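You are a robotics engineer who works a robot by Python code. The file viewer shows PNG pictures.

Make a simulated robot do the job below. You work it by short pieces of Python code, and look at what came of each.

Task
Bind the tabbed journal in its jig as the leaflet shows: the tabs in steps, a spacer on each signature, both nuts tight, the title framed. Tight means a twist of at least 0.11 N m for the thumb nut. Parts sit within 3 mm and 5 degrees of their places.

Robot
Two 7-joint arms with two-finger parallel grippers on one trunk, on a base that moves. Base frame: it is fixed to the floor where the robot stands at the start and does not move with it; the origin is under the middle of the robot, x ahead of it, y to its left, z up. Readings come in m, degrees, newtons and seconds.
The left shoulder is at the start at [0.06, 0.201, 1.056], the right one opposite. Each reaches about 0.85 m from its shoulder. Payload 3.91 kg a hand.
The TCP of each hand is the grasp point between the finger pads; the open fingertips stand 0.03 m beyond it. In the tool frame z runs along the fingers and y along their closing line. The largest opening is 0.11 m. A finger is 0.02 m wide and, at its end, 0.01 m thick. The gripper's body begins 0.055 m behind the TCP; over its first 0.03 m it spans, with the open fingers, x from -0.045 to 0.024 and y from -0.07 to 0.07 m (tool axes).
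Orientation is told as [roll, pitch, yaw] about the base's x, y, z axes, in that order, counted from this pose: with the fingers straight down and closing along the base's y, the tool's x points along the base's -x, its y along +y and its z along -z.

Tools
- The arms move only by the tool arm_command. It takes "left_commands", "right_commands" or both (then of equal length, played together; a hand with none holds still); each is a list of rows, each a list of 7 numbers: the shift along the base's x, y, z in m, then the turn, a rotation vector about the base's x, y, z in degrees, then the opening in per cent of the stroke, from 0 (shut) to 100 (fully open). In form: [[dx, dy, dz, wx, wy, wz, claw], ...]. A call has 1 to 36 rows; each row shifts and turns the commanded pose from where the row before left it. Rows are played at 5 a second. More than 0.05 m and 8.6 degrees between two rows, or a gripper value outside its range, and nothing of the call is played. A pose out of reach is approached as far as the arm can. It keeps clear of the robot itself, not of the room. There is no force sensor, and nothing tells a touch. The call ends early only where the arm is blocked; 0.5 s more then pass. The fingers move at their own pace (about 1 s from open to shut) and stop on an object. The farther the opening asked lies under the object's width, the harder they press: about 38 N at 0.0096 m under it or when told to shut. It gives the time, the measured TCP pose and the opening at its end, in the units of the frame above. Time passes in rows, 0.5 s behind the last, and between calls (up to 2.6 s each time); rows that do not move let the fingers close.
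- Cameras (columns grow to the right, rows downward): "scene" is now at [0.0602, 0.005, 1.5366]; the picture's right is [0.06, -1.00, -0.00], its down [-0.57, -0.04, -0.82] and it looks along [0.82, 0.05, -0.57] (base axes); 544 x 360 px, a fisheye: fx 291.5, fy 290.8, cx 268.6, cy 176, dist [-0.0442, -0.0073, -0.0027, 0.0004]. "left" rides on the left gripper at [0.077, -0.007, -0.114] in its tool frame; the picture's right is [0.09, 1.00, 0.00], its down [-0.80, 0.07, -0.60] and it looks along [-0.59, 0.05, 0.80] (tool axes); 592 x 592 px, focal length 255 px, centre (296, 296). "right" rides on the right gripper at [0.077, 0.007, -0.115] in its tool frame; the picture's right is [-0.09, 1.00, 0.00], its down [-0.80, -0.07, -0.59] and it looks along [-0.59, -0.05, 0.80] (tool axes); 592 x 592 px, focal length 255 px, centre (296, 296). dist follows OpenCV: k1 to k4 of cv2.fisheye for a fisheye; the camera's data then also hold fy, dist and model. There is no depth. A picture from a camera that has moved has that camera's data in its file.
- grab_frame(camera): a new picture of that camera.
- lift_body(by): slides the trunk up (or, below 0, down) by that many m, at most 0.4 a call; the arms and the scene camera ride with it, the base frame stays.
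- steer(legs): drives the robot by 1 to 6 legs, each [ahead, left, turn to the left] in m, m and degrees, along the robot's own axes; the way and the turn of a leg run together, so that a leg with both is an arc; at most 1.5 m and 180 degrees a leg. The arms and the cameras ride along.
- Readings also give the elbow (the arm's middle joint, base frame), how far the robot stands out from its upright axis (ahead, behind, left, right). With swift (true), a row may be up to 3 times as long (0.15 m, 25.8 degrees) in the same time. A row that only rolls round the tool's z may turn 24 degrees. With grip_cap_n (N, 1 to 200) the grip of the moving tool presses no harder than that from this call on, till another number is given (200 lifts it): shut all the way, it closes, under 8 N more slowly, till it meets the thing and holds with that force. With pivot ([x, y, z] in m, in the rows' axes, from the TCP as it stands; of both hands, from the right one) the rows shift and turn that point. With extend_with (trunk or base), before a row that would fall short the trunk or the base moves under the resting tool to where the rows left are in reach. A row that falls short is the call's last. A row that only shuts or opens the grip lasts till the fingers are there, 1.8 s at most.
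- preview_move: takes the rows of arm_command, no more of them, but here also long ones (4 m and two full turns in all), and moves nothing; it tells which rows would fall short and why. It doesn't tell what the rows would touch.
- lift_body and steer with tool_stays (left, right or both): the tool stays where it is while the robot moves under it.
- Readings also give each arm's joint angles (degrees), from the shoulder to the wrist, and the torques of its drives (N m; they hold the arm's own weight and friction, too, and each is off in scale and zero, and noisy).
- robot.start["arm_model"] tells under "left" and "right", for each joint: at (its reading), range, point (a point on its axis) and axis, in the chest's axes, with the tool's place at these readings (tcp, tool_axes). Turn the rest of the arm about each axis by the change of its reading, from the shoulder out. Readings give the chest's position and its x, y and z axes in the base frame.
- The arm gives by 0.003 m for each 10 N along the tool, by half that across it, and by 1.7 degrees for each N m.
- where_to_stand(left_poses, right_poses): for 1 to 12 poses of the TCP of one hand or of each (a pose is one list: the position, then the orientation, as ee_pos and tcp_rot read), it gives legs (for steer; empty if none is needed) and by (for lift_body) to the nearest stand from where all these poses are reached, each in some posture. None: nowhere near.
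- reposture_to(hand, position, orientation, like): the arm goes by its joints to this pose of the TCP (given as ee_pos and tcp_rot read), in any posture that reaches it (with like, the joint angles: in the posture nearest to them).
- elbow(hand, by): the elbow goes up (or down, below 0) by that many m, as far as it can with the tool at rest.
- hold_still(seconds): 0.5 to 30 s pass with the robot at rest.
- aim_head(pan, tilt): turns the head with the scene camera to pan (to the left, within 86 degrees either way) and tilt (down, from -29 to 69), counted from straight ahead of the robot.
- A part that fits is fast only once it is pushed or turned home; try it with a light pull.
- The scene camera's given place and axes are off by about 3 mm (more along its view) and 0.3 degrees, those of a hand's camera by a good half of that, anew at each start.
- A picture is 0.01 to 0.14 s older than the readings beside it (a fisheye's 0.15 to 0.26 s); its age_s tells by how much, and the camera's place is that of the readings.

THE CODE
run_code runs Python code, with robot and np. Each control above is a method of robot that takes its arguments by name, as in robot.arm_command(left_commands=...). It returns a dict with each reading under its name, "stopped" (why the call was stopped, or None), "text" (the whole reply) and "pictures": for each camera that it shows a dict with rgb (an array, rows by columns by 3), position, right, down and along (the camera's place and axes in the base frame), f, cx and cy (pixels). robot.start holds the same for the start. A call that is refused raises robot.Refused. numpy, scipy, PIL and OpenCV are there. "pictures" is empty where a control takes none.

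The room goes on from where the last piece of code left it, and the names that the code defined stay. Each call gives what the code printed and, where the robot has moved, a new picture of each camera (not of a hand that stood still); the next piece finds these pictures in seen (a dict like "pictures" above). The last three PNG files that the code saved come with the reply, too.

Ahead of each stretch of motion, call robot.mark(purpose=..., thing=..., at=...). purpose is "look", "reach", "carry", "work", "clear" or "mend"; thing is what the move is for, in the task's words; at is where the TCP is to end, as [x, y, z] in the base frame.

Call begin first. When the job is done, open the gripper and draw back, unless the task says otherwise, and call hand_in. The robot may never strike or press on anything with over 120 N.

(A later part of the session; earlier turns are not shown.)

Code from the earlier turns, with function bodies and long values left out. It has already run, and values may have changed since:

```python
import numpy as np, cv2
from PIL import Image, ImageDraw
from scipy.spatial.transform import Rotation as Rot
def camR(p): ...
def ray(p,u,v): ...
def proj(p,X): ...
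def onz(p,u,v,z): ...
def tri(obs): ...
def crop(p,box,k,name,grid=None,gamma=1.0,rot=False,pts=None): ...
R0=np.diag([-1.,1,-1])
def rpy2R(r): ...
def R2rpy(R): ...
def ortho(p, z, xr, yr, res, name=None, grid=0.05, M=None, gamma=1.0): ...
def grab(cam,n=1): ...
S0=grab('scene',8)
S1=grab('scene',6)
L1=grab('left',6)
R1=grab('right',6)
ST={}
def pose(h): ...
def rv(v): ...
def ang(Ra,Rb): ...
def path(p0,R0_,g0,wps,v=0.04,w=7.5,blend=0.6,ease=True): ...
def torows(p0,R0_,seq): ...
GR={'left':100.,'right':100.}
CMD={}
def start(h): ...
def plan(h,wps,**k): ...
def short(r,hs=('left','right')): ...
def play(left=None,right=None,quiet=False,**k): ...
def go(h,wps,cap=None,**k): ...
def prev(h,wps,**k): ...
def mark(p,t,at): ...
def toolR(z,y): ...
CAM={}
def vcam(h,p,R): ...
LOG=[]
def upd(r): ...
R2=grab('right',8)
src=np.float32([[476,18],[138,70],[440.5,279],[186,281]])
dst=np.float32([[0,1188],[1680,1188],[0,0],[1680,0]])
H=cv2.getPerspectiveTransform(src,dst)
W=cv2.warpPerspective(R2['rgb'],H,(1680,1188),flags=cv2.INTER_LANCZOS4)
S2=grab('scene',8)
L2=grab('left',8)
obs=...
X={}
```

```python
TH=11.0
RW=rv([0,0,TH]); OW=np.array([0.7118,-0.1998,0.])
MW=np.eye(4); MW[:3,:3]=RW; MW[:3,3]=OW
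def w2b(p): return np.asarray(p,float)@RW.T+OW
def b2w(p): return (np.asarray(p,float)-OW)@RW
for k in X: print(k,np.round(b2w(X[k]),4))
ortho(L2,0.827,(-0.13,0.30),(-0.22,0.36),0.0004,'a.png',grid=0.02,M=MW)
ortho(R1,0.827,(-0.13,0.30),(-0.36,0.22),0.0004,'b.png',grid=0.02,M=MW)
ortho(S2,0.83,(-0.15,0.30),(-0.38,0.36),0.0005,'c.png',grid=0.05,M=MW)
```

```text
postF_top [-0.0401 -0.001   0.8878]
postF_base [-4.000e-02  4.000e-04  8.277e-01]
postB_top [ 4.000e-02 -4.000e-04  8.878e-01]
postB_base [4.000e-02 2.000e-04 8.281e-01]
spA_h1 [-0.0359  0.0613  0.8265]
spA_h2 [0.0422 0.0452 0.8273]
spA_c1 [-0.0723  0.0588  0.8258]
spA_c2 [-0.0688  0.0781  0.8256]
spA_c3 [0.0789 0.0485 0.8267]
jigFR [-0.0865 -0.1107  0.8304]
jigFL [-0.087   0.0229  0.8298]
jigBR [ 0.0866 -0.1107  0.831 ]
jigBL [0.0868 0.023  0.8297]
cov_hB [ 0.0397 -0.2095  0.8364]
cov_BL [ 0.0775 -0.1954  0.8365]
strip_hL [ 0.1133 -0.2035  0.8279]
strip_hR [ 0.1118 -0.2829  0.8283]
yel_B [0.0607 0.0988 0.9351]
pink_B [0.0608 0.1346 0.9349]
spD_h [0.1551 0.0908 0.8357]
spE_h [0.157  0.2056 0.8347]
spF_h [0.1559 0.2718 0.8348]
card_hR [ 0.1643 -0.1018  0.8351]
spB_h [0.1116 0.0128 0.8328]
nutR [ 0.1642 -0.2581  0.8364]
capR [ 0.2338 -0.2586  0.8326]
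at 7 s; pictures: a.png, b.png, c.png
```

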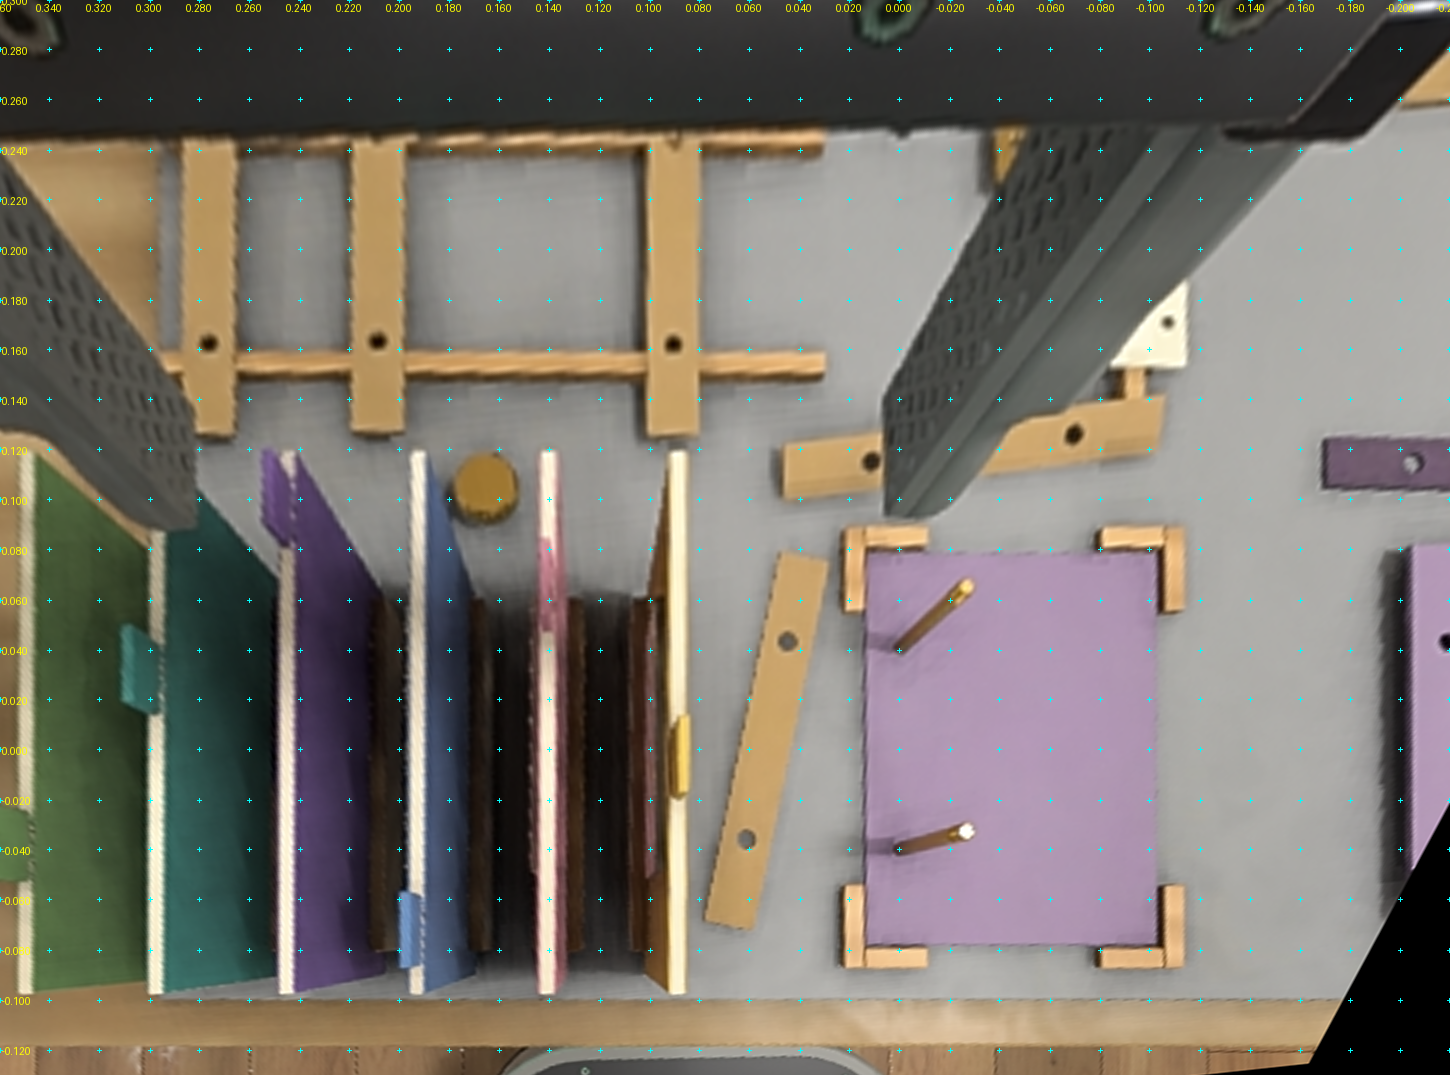

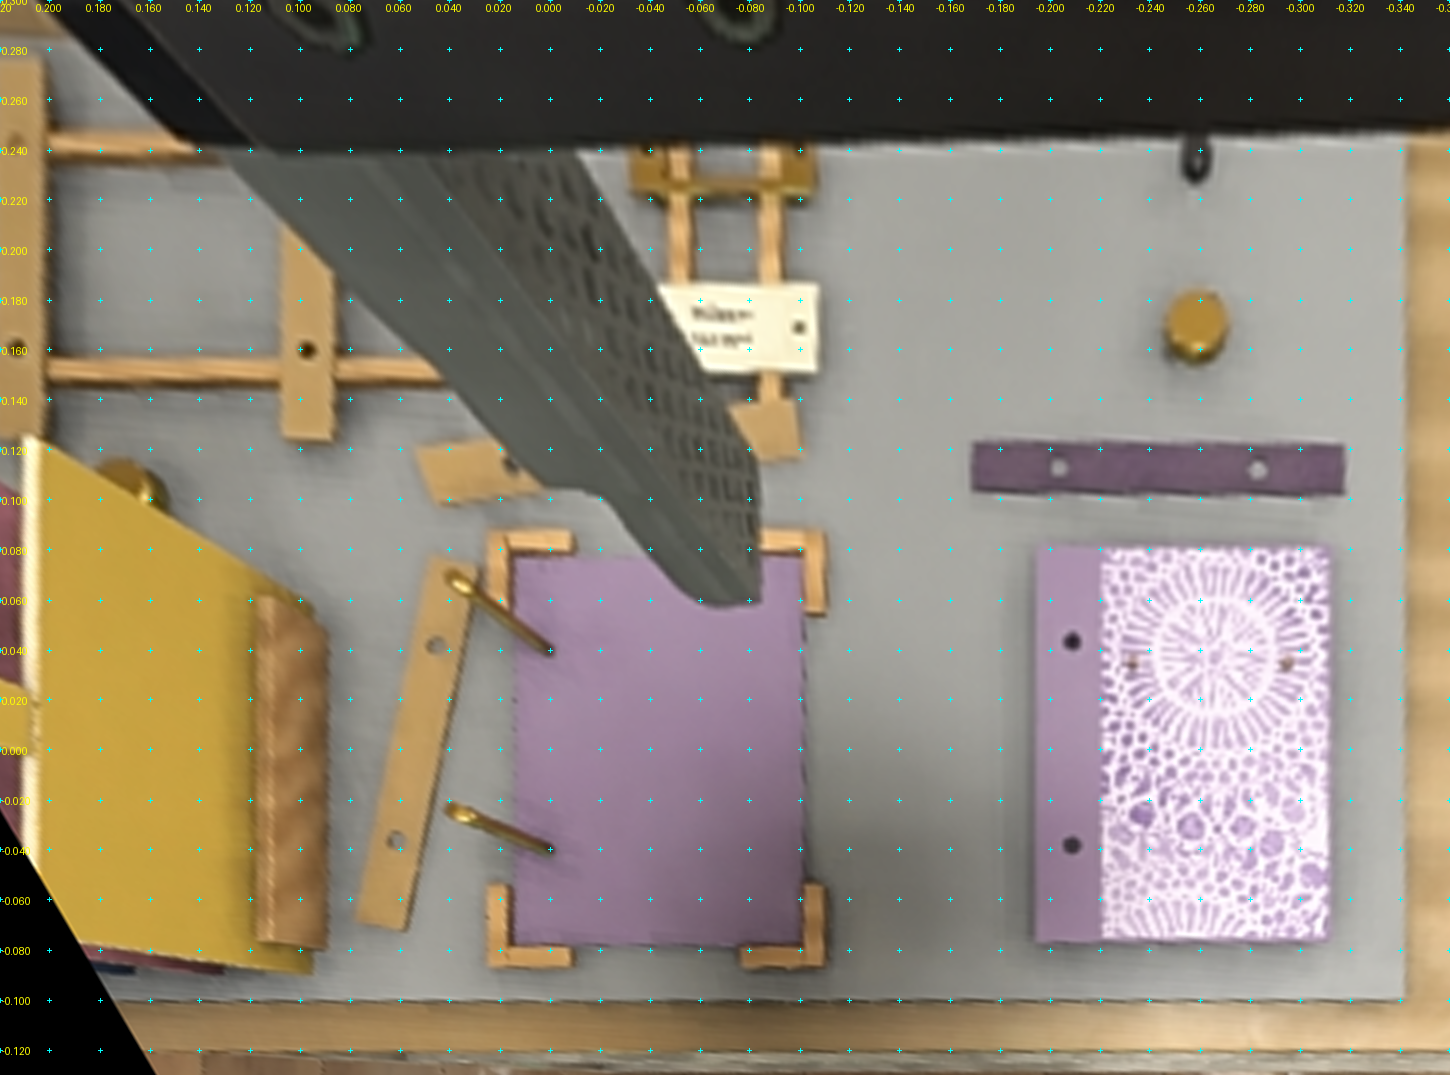

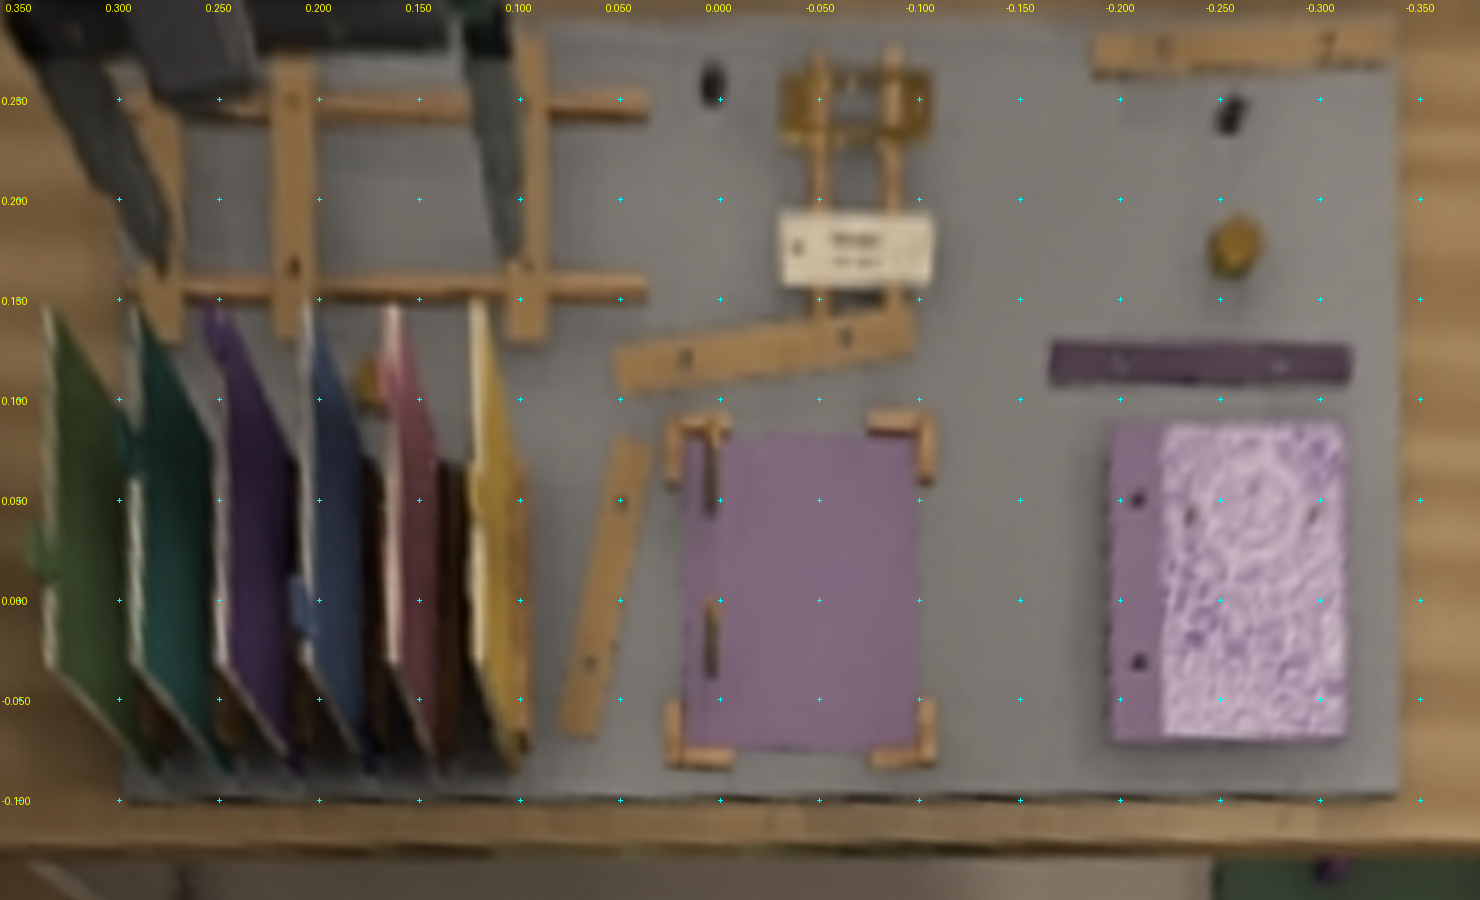

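```python
ortho(L2,0.935,(-0.11,0.08),(0.07,0.32),0.0002,'a.png',grid=0.01,M=MW)
# finger profile: plane tool x=+0.01
def toolcam(h,p):
    q=dict(p); q['position']=np.array([0.077,-0.007 if h=='left' else 0.007,-0.114 if h=='left' else -0.115]); M=CAM[h][1]
    q['right'],q['down'],q['along']=M[:,0],M[:,1],M[:,2]; return q
Mx=np.eye(4); Mx[:3,:3]=np.array([[0,0,1],[0,1,0],[1,0,0]])
ortho(toolcam('right',R2),0.010,(-0.09,0.045),(-0.11,0.11),0.0002,'b.png',grid=0.01,M=Mx,gamma=0.6)
crop(S2,(140,10,250,160),7,'c.png',grid=10,gamma=0.7)
```

```text
at 7 s; pictures: a.png, b.png, c.png
```

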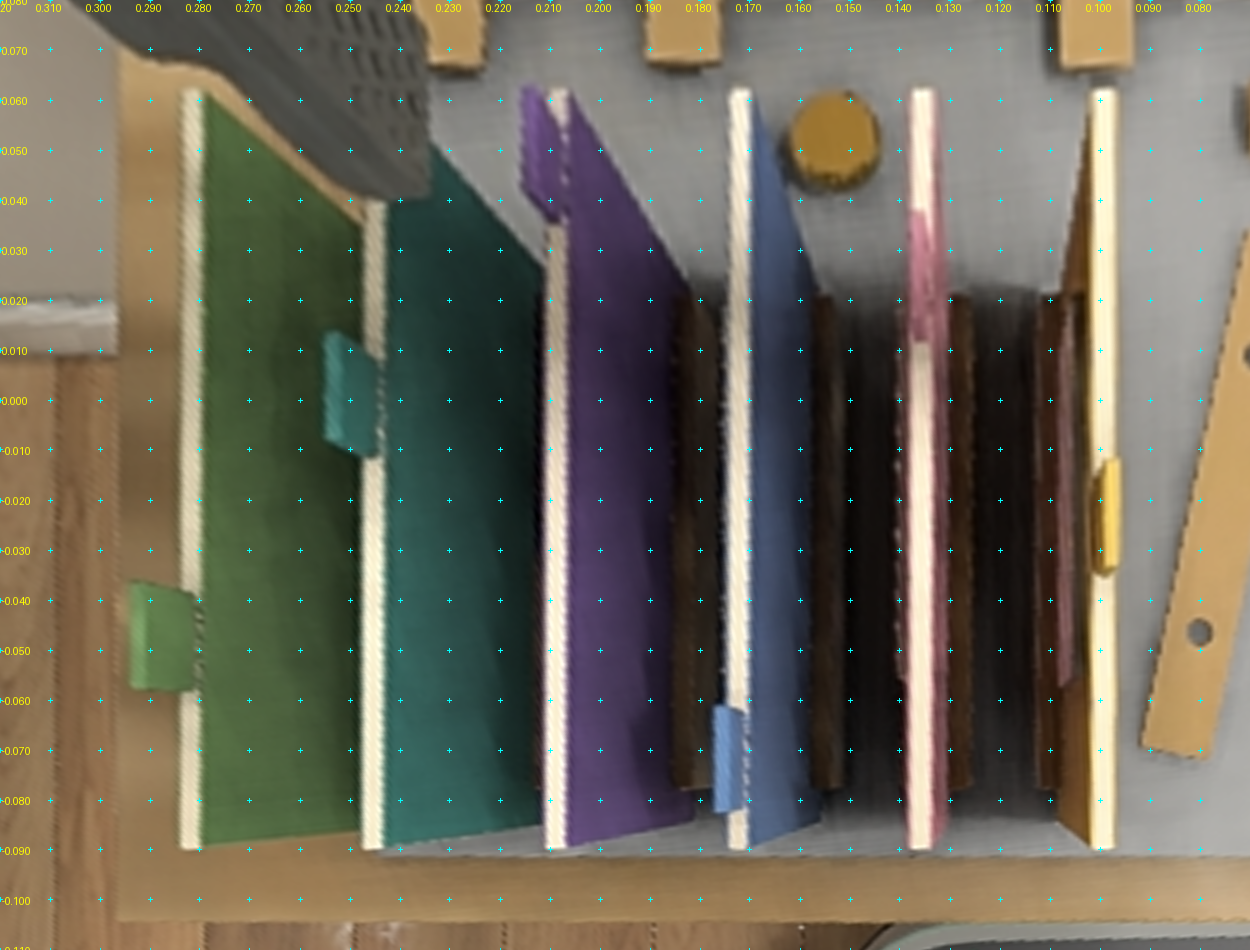

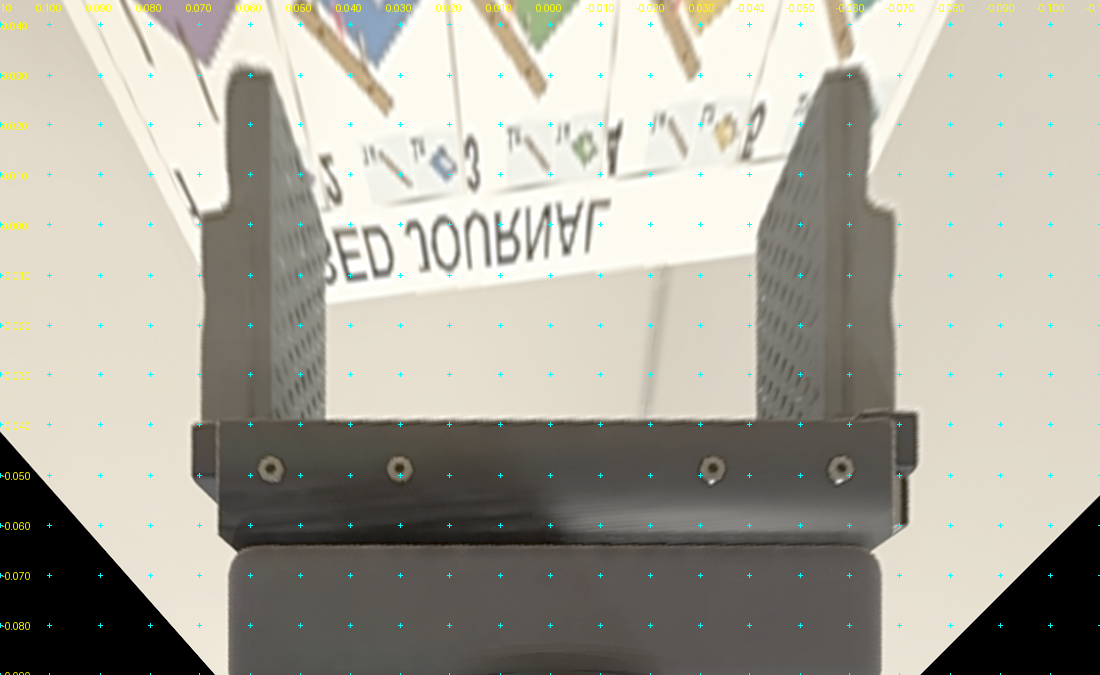

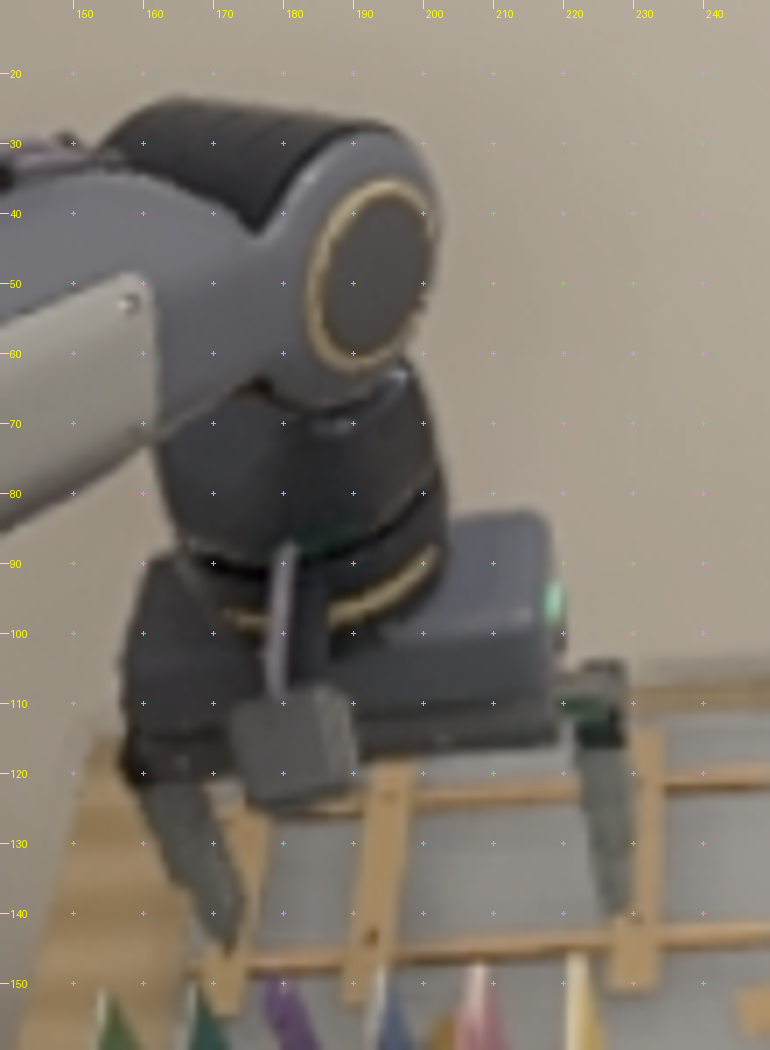

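```python
crop(L2,(400,190,592,290),6,'a.png',grid=10)
crop(S2,(240,95,400,160),9,'b.png',grid=10)
crop(L1,(0,230,200,350),7,'c.png',grid=10)
for u,v in[(460,229),(500,233),(520,236)]: print(b2w(onz(L2,u,v,0)))
for u,v in[(110,301),(160,302),(225,302)]: print('S0',b2w(onz(S0,u,v,0)))
print('robot',b2w([0.2929,-0.2651,0]))
open('/workdir/k.py','w').write('''
from scipy.optimize import least_squares
AM=robot.start['arm_model']
def fk(h,q,full=False,chest=None):
    m=AM[h]; R=np.eye(3); t=np.zeros(3); pts=[]; axs=[]
    for i in range(7):
        a=np.array(m['axis'][i]); a=a/np.linalg.norm(a); p=np.array(m['point'][i])
        pts.append(R@p+t); axs.append(R@a)
        Ri=rv(a*(q[i]-m['at'][i])); ti=p-Ri@p
        t=R@ti+t; R=R@Ri
    tcp=R@np.array(m['tcp'])+t; TR=R@np.array(m['tool_axes']).T
    cp,cR=chest if chest is not None else (np.array(ST['chest position']),np.array(ST['chest axes']).T)
    out=(cR@tcp+cp,cR@TR)
    if full: return out+(np.array(pts)@cR.T+cp,np.array(axs)@cR.T)
    return out
def ik(h,p,R,q0,elb=None,we=0.02):
    rg=np.array(AM[h]['range'])
    def f(q):
        pp,RR,pts,_=fk(h,q,True)
        e=[(pp-p)*10,Rot.from_matrix(RR@R.T).as_rotvec()*2,(q-q0)*2e-5]
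        if elb is not None: e.append((pts[3]-elb)*we)
        return np.concatenate(e)
    s=least_squares(f,np.clip(q0,rg[:,0]+1,rg[:,1]-1),bounds=(rg[:,0],rg[:,1]))
    pp,RR,pts,_=fk(h,s.x,True)
    return s.x,np.linalg.norm(pp-p),ang(RR,R),pts
''')
exec(open('/workdir/k.py').read())
for h in('left','right'):
    p,R=fk(h,ST[h+'_joint angles']); print(p,R2rpy(R),ST[h+'_ee_pos'],ST[h+'_tcp_rot'])
```

```text
[0.30925579 0.96537307 0.        ]
[0.30800244 1.17020268 0.        ]
[0.31225479 1.27740534 0.        ]
S0 [ 3.14827439e-01  1.24479451e+00 -2.22044605e-16]
S0 [0.32436629 0.88257073 0.        ]
S0 [0.31283948 0.47025881 0.        ]
robot [-0.42366345  0.01582963  0.        ]
[ 0.68931641 -0.06826741  1.07180285] [ 0.05996721  0.15921871 11.96667452] [0.6924, -0.0692, 1.0713] [0.1, 0.1, 12.1]
[ 0.74348635 -0.82565653  1.14780396] [ -6.66237809 -44.7196341  -13.37526018] [0.7452, -0.8261, 1.1467] [-6.6, -44.5, -13.3]
at 7 s; pictures: a.png, b.png, c.png
```

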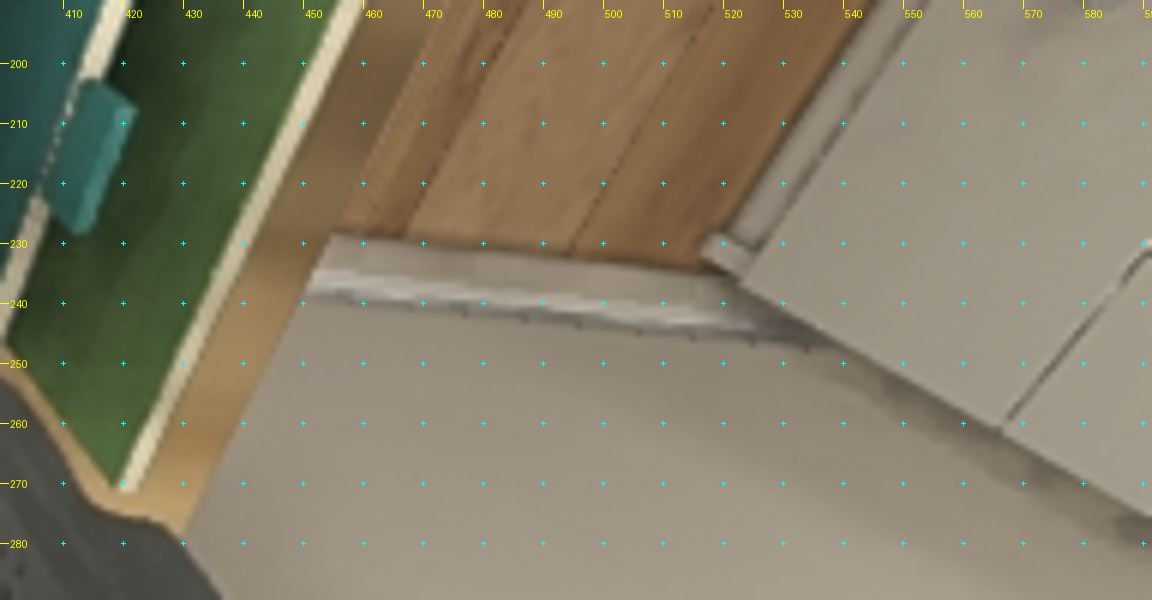

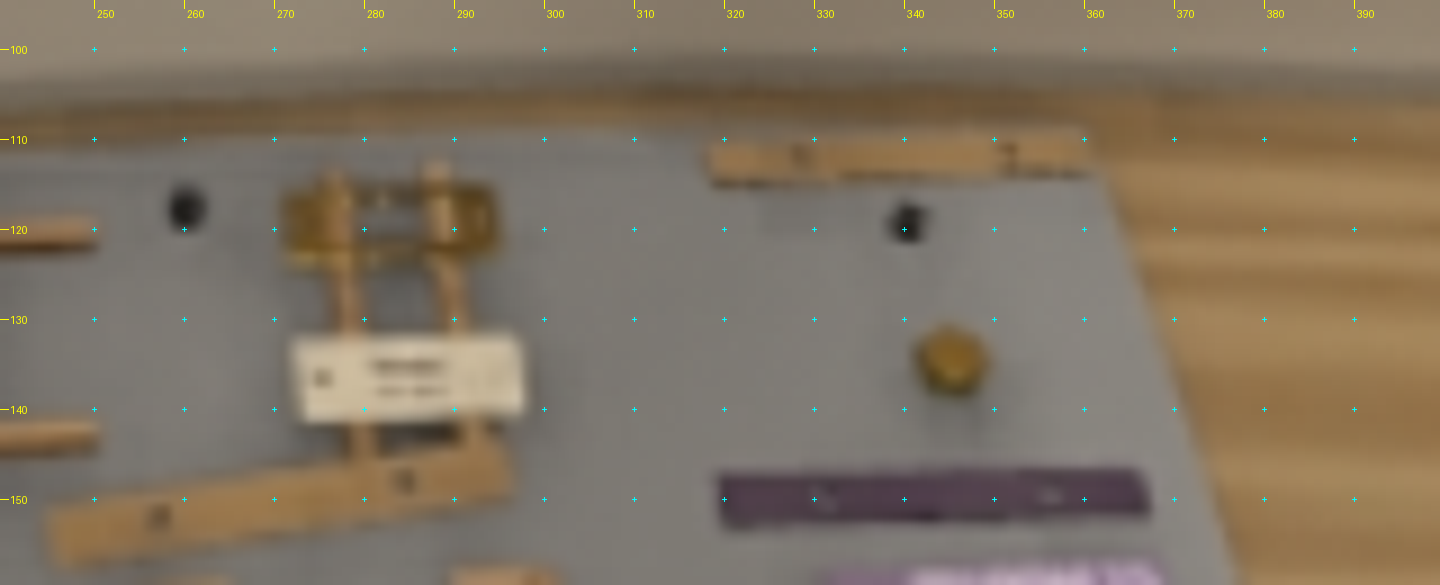

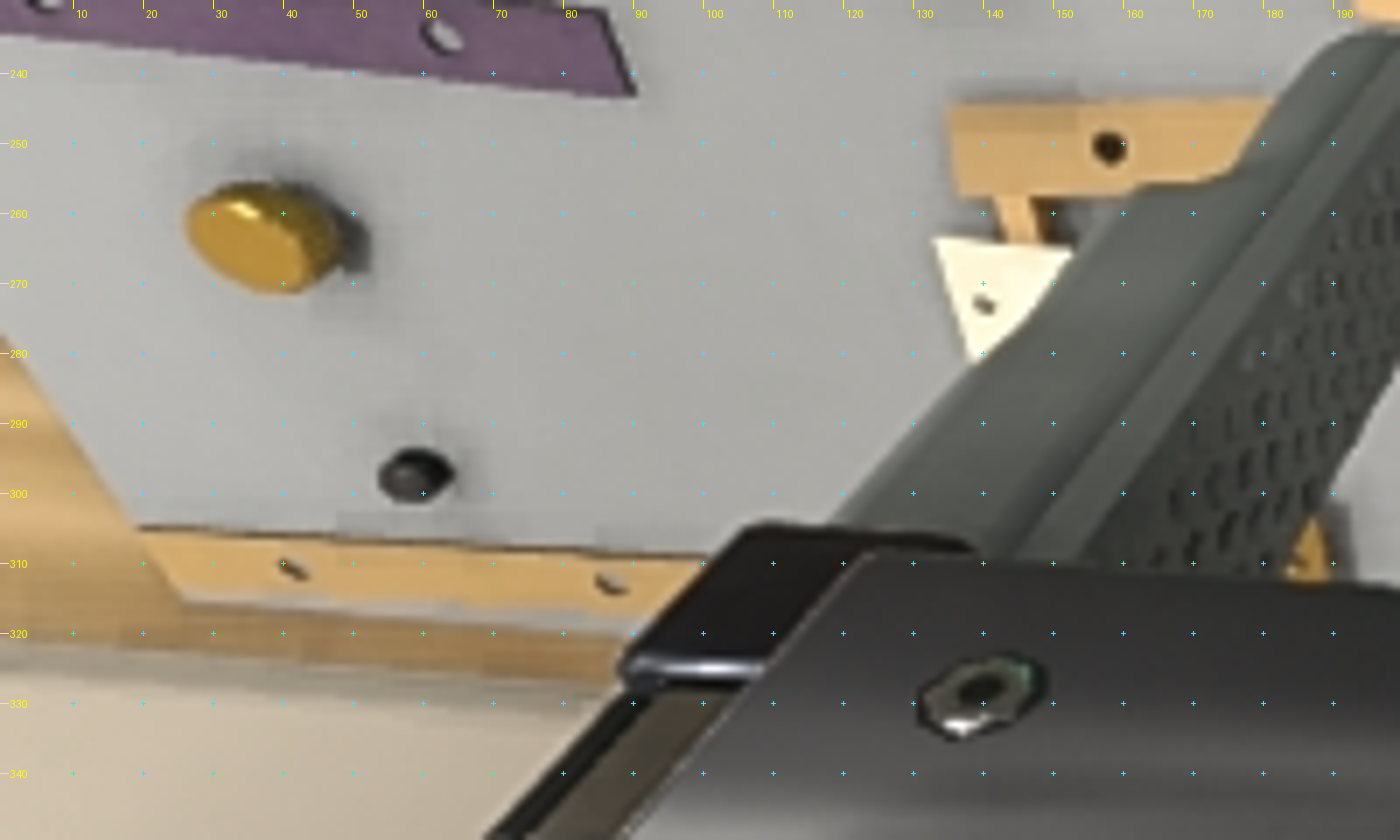

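```python
open('/workdir/m2.py','w').write('''
def start(h): return CMD[h]
def Rd(yaw=0,rx=0,ry=0): return RW@rv([rx,0,0])@rv([0,ry,0])@rv([0,0,yaw])@R0
def wr(R): return np.round(Rot.from_matrix(RW.T@R@R0).as_euler('xyz',degrees=True),2)
def play(left=None,right=None,quiet=False,**k):
    n=max(len(left or []),len(right or []))
    for h,rows in(('left',left),('right',right)):
        if rows:
            while len(rows)<n: rows.append([0,0,0,0,0,0,rows[-1][6]])
    for i in range(0,n,36):
        a={}
        if left: a['left_commands']=left[i:i+36]
        if right: a['right_commands']=right[i:i+36]
        r=upd(robot.arm_command(**a,**k))
        for h in('left','right'):
            if h+'_commands' in a:
                p,R=CMD[h]
                for row in a[h+'_commands']: p=p+row[:3]; R=rv(row[3:6])@R
                CMD[h]=(p,R); GR[h]=a[h+'_commands'][-1][6]
        LOG[-1][0]['cmd']=dict(CMD)
        if r['stopped']: print('STOP',r['text']); break
    if not quiet: show([h for h,x in(('left',left),('right',right)) if x])
    return r
def show(hs=('left','right')):
    for h in hs:
        p,R=pose(h); c,C=CMD[h]
        print(h,'W',np.round(b2w(p),4),wr(R),'open',ST[h+'_opening'],'| read-cmd mm',np.round((p-c)@RW*1000,1),'deg',np.round(RW.T@np.degrees(Rot.from_matrix(R@C.T).as_rotvec()),2))
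        print('   q',ST[h+'_joint angles'],'elbow',np.round(b2w(ST[h+'_elbow']),3),'tq',ST[h+'_joint torques'])
    print('clock',ST['clock'],'chest',ST['chest position'],ST['robot x, y, heading'])
def hold(h,n,g=None): return [[0,0,0,0,0,0,GR[h] if g is None else g] for i in range(n)]
def pct(w): return 100*w/0.11
def longrows(h,wps):
    p,R=start(h); return torows(p,R,wps)
''')
exec(open('/workdir/m2.py').read())
for h in('left','right'): CMD[h]=pose(h)
def sigpose(hole,th,dz=0.112):
    R=Rd(rx=90-th); return w2b(hole)-R@np.array([0,0,dz]),R
for y in (0.172,0.2815):
    wps=[(w2b([-0.014,-0.1,1.08]),Rd(),25),(w2b([-0.014,y,1.03]),Rd(),25),(w2b([-0.014,y,0.95]),Rd(),25),(w2b([-0.014,y,1.08]),Rd(),0),(*sigpose([0,0,0.90],5),0),(*sigpose([0,0,0.855],12),0)]
    print(robot.preview_move(right_commands=longrows('right',wps))['text'])
print(robot.preview_move(left_commands=longrows('left',[(w2b([0.195,0.091,0.92]),Rd(),35),(w2b([0.195,0.091,0.86]),Rd(),35),(w2b([0.195,0.091,1.0]),Rd(),35),(w2b([0.05,0.45,1.05]),Rd(),35)]))['text'])
q=np.array(ST['right_joint angles'])
for p,R,g in wps:
    q,e,a,pts=ik('right',p,R,q); print(np.round(q),round(e,4),round(a,2),np.round(b2w(pts[3]),3),np.round(b2w(pts[5]),3))
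```

```text
right hand would fall short: row 2, 3, 4, 5 (row 2: the arm would meet the other arm; short by 0.121 m and 0.0 degrees; another posture of the arm reaches the last pose; with extend_with the robot looks for a place from which the rows are in reach)
right hand would fall short: row 2, 3, 4, 5 (row 2: the arm would meet the other arm; short by 0.23 m and 0.0 degrees; another posture of the arm reaches the last pose; with extend_with the robot looks for a place from which the rows are in reach)
every row is in reach
[-37.  18. -17.  99. -14.  72.  27.] 0.0 0.0 [-0.279 -0.235  1.38 ] [-0.014 -0.1    1.285]
[-57.  69.  -9.  41.  -4.  86.  55.] 0.0 0.0 [-0.193  0.027  1.259] [-0.014  0.281  1.235]
[-56.  73.  -9.  50.  -4.  74.  55.] 0.0 0.0 [-0.185  0.036  1.243] [-0.014  0.281  1.155]
[-57.  69.  -8.  32.  -4.  95.  54.] 0.0 0.0 [-0.195  0.028  1.259] [-0.014  0.281  1.285]
[ 23.  52.  -4. 103.  60.  79. -68.] 0.0 0.0 [-0.113 -0.348  1.217] [-0.    -0.316  0.928]
[ 21.  53.  -6. 103.  59.  73. -69.] 0.0 0.0 [-0.106 -0.339  1.213] [-0.    -0.31   0.921]
at 7 s; pictures: scene
```

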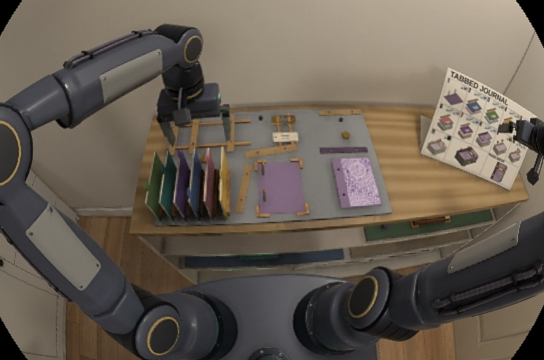

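```python
mark('reach','spacer',w2b([0.195,0.091,0.865]))
r=go('left',[(w2b([0.195,0.091,0.915]),Rd(),pct(0.04))])
L3=grab('left',6)
ortho(L3,0.835,(0.09,0.30),(-0.12,0.30),0.0003,'a.png',grid=0.02,M=MW)
print(b2w(L3['position']))
```

```text
left W [0.1934 0.0934 0.9147] [-0.1 -0.1 -0.3] open 0.0396 | read-cmd mm [-1.6  2.4 -0.3] deg [-0.1 -0.1 -0.3]
   q [-14.8, 62.2, 0.1, 55.1, -20.7, 69.2, 22.2] elbow [-0.08   0.208  1.233] tq [-7.37, -17.33, 3.4, -4.45, -0.02, 0.18, -0.01]
clock 9.7 chest [0.2935, -0.2657, 1.0563] [0.2923, -0.2643, 12.1]
[0.11613073 0.08541044 1.0302    ]
at 10 s; pictures: scene, left, a.png
```

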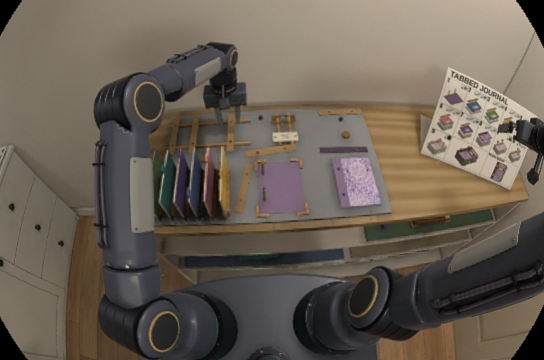

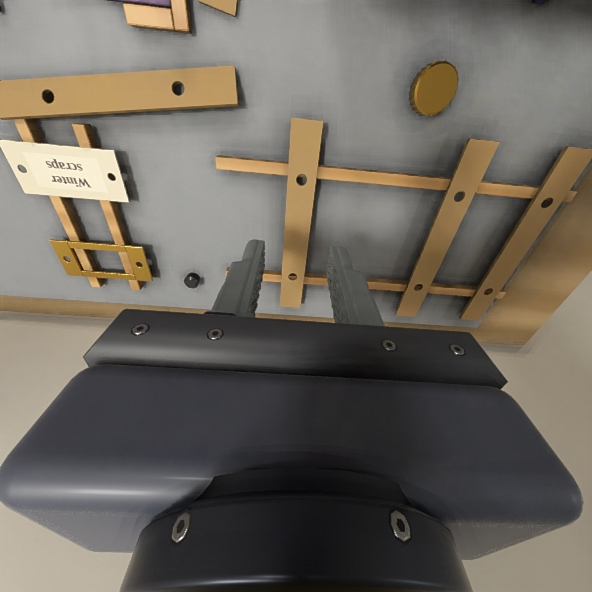

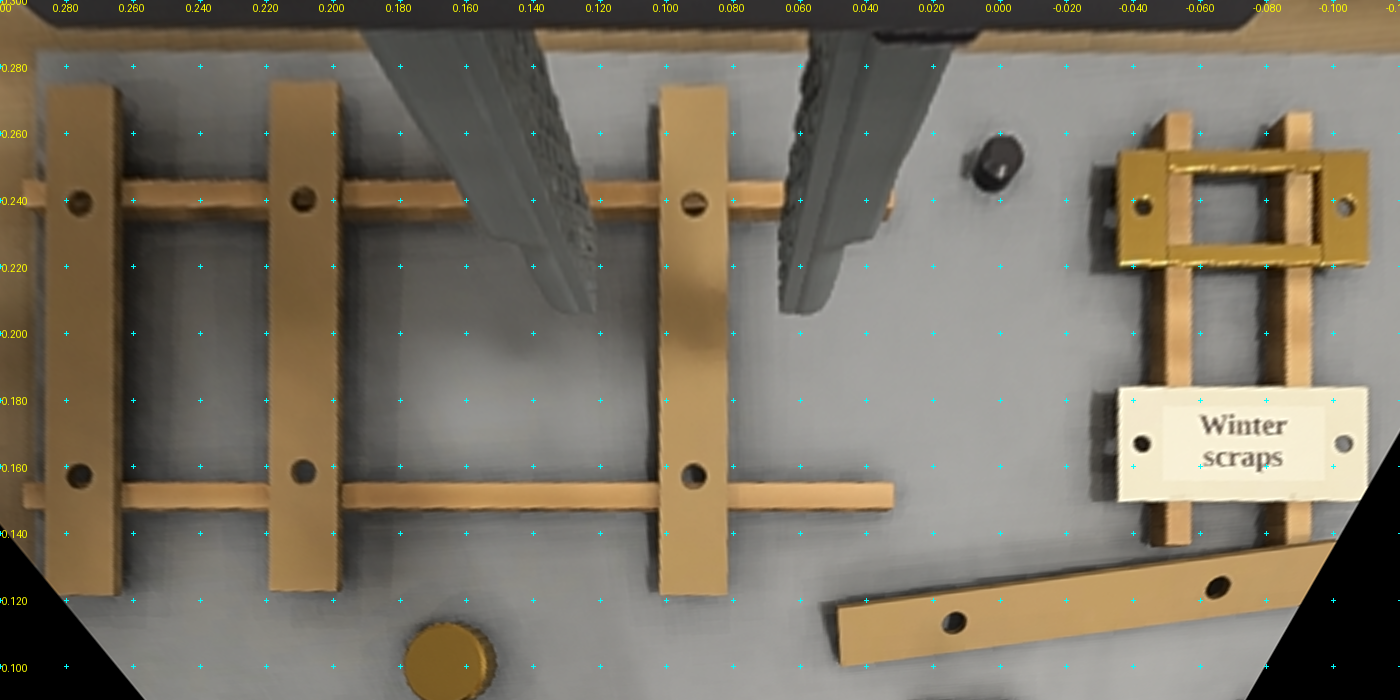

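```python
open('/workdir/v.py','w').write('''
from scipy.ndimage import map_coordinates
def samp(p,P):
    uv=proj(p,P); 
    if '_lin' not in p: p['_lin']=p['rgb'].astype(float)
    return np.stack([map_coordinates(p['_lin'][...,c],[uv[...,1]+PX,uv[...,0]+PX],order=1,mode='nearest') for c in range(3)],-1)
PX=0.0
def findhole(p,c,r0=0.0037,ax=None,it=4,out=1.7,sect=None,dbg=False):
    """c base point on the part's face; ax: 3x2 in-plane axes. returns centre(base), radius, rms"""
    ax=RW[:,:2] if ax is None else ax
    c=np.array(c,float); th=np.linspace(0,2*np.pi,60,endpoint=False)
    if sect is not None: th=np.radians(np.linspace(sect[0],sect[1],40))
    D=np.stack([np.cos(th),np.sin(th)],1)
    for k in range(it):
        rr=np.linspace(0.2,out,80)*r0
        V=samp(p,c+(D[:,None,:]*rr[None,:,None])@ax.T)
        ref=np.median(V[:,-8:].reshape(-1,3),0)
        refl=V[:,-8:].mean(1); ok=np.linalg.norm(refl-ref,axis=1)<25
        refl=np.where(ok[:,None],refl,ref)
        d=np.linalg.norm(V-refl[:,None],axis=2)
        E=[]
        for i in range(len(th)):
            m=d[i][(rr>0.5*r0)&(rr<1.15*r0)].max()
            if m<12 or d[i,-4:].max()>m/2: continue
            j=np.nonzero(d[i]>m/2)[0][-1]
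            f=(d[i,j]-m/2)/(d[i,j]-d[i,j+1]); E.append(D[i]*(rr[j]+f*(rr[1]-rr[0])))
        E=np.array(E)*1000
        if len(E)<10: return c,np.nan,np.nan
        if sect is None:
            s=least_squares(lambda x:np.linalg.norm(E-x[:2],axis=1)-x[2],[0,0,r0*1000],loss='soft_l1',f_scale=0.15); rad=s.x[2]
        else:
            s=least_squares(lambda x:np.linalg.norm(E-x[:2],axis=1)-r0*1000,[0,0],loss='soft_l1',f_scale=0.15); rad=r0*1000
        c=c+ax@s.x[:2]/1000
    return c,rad,float(np.median(np.abs(s.fun)))
def pair(p,a,b,z,dist=0.08,r0=0.0037):
    """two holes a,b (W xy guesses) on a level face near z: fits the height from their pitch"""
    C=p['position']
    ca,ra,ea=findhole(p,w2b([*a,z]),r0); cb,rb,eb=findhole(p,w2b([*b,z]),r0)
    k=dist/np.linalg.norm(ca-cb); ca=C+(ca-C)*k; cb=C+(cb-C)*k
    A_,B_=b2w(ca),b2w(cb); d=B_-A_
    print('holes',np.round(A_,4),np.round(B_,4),'mid',np.round((A_+B_)/2,4),'yaw %.2f'%np.degrees(np.arctan2(d[1],d[0])),'dia %.2f %.2f'%(2*ra*k,2*rb*k),'res %.2f %.2f'%(ea,eb))
    return A_,B_
''')
exec(open('/workdir/v.py').read())
pair(L3,(0.157,0.092),(0.239,0.092),0.835)
pair(L3,(0.158,0.209),(0.240,0.209),0.835)
pair(L3,(0.157,0.276),(0.239,0.276),0.835)
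pair(L3,(0.113,0.014),(0.124,-0.065),0.835)
pair(L3,(0.167,-0.043),(0.167,-0.103),0.835,0.06,0.0026)
for p in (L1,L2,R1): pair(p,(-0.036,0.061),(0.043,0.045),0.827)
pair(R1,(-0.038,-0.209),(0.043,-0.209),0.827)
pair(R1,(0.113,-0.204),(0.112,-0.283),0.827)
tp,tR=pose('left'); print(tR.T@(L3['position']-tp), np.round(tR.T@camR(L3),4))
crop(L3,(200,100,400,330),6,'a.png',grid=10)
```

```text
holes [0.1563 0.0919 0.8391] [0.2363 0.0918 0.8391] mid [0.1963 0.0918 0.8391] yaw -0.10 dia 7.30 7.38 res 0.06 0.09
holes [0.1577 0.2065 0.839 ] [0.2377 0.2065 0.839 ] mid [0.1977 0.2065 0.839 ] yaw -0.05 dia 7.25 7.36 res 0.04 0.08
holes [0.1563 0.2721 0.8393] [0.2363 0.272  0.8393] mid [0.1963 0.272  0.8393] yaw -0.09 dia 7.33 7.29 res 0.07 0.05
holes [0.1132 0.0135 0.8344] [ 0.1239 -0.0658  0.8344] mid [ 0.1185 -0.0261  0.8344] yaw -82.37 dia 6.77 6.57 res 0.20 0.39
holes [ 0.1665 -0.0413  0.8368] [ 0.1665 -0.1013  0.8368] mid [ 0.1665 -0.0713  0.8368] yaw -89.96 dia 4.86 5.31 res 0.05 0.04
holes [-0.035   0.0613  0.8292] [0.0434 0.0452 0.8292] mid [0.0042 0.0533 0.8292] yaw -11.62 dia 7.53 7.50 res 0.05 0.10
holes [-0.0359  0.062   0.8305] [0.0424 0.0458 0.8305] mid [0.0033 0.0539 0.8305] yaw -11.66 dia 7.51 7.62 res 0.15 0.09
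holes [-0.0354  0.0632  0.8247] [0.0429 0.0471 0.8247] mid [0.0037 0.0551 0.8247] yaw -11.60 dia 7.91 7.84 res 0.09 0.12
holes [-0.0398 -0.209   0.8348] [ 0.0402 -0.2092  0.8348] mid [ 2.000e-04 -2.091e-01  8.348e-01] yaw -0.09 dia 6.79 6.73 res 0.08 0.07
holes [ 0.1144 -0.2034  0.8246] [ 0.1133 -0.2834  0.8246] mid [ 0.1139 -0.2434  0.8246] yaw -90.81 dia 6.67 6.89 res 0.11 0.08
[ 0.07700249 -0.00861383 -0.11561971] [[ 0.091  -0.8005 -0.5924]
 [ 0.9958  0.0739  0.053 ]
 [ 0.0014 -0.5948  0.8038]]
at 10 s; pictures: a.png
```

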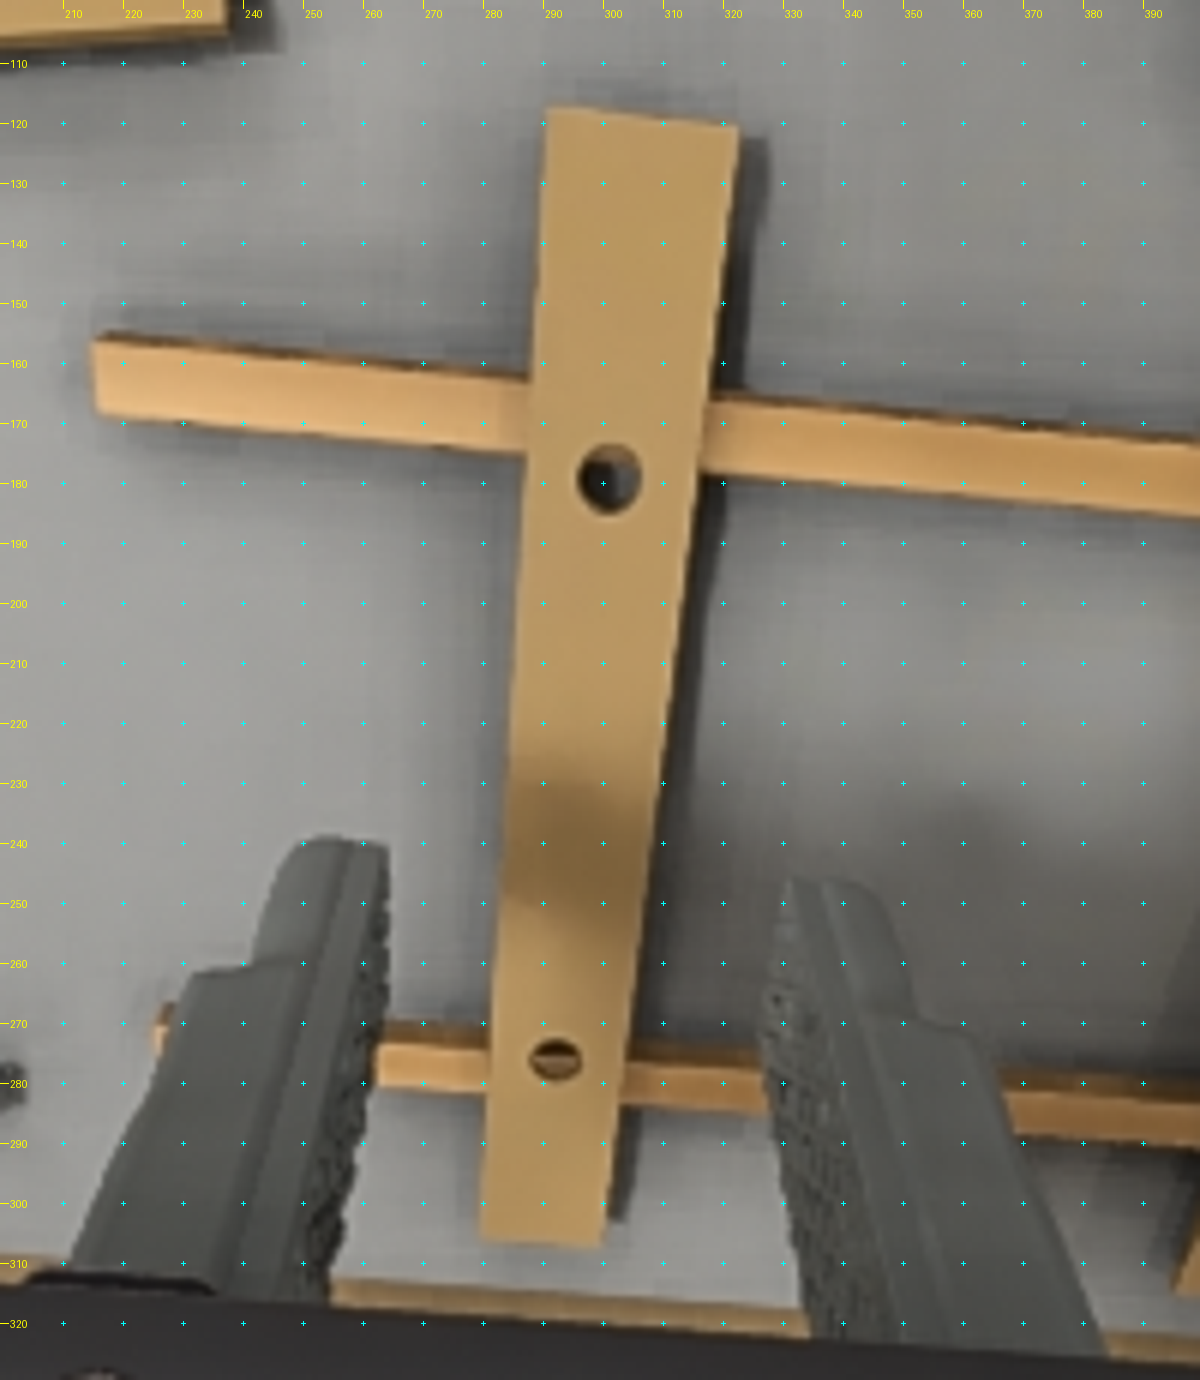

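```python
PX=-0.5
CO={'left':np.array([0.077,-0.0075,-0.115]),'right':np.array([0.0777,0.007,-0.1135])}
def campose(h,p):
    R=camR(p)@CAM[h][1].T; U,_,V=np.linalg.svd(R); R=U@V
    return p['position']-R@CO[h],R
def rebase(h,p=None,k=1.0):
    a,Ra=pose(h)
    if p is not None:
        b,Rb=campose(h,p); a=(a+b)/2; Ra=Rot.from_matrix([Ra,Rb]).mean().as_matrix()
    c,C=CMD[h]; d=Rot.from_matrix(Ra@C.T).as_rotvec()
    print('rebase',h,np.round((a-c)@RW*1000,1),np.round(np.degrees(d)@RW,2))
    CMD[h]=(c+k*(a-c),Rot.from_rotvec(k*d).as_matrix()@C)
rebase('left',L3)
mark('reach','spacer',w2b([0.1963,0.0918,0.863]))
rows=plan('left',[(w2b([0.1963,0.0918,0.863]),Rd(),pct(0.036))],v=0.025)
r=play(left=rows+hold('left',1,0))
L4=grab('left',4)
pair(L4,(0.1563,0.092),(0.2363,0.092),0.839)
print(b2w(campose('left',L4)[0]))
crop(L4,(200,80,400,330),5,'a.png',grid=10)
```

```text
rebase left [-1.6  1.9  0. ] [-0.15 -0.11 -0.23]
left W [0.1955 0.0904 0.8637] [0.  0.2 0.2] open 0.0187 | read-cmd mm [-0.8 -1.4  0.7] deg [-0.   0.2  0.2]
   q [-13.6, 67.0, -0.6, 54.9, -21.0, 64.4, 22.8] elbow [-0.064  0.199  1.206] tq [-7.78, -17.9, 3.32, -4.27, -0.05, 0.24, 0.01]
clock 11.6 chest [0.2936, -0.2657, 1.0563] [0.2923, -0.2643, 12.1]
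holes [0.1565 0.0914 0.8385] [0.2365 0.0916 0.8385] mid [0.1965 0.0915 0.8385] yaw 0.18 dia 7.37 7.52 res 0.05 0.06
[0.19622563 0.09168501 0.86352514]
at 12 s; pictures: scene, left, a.png
```

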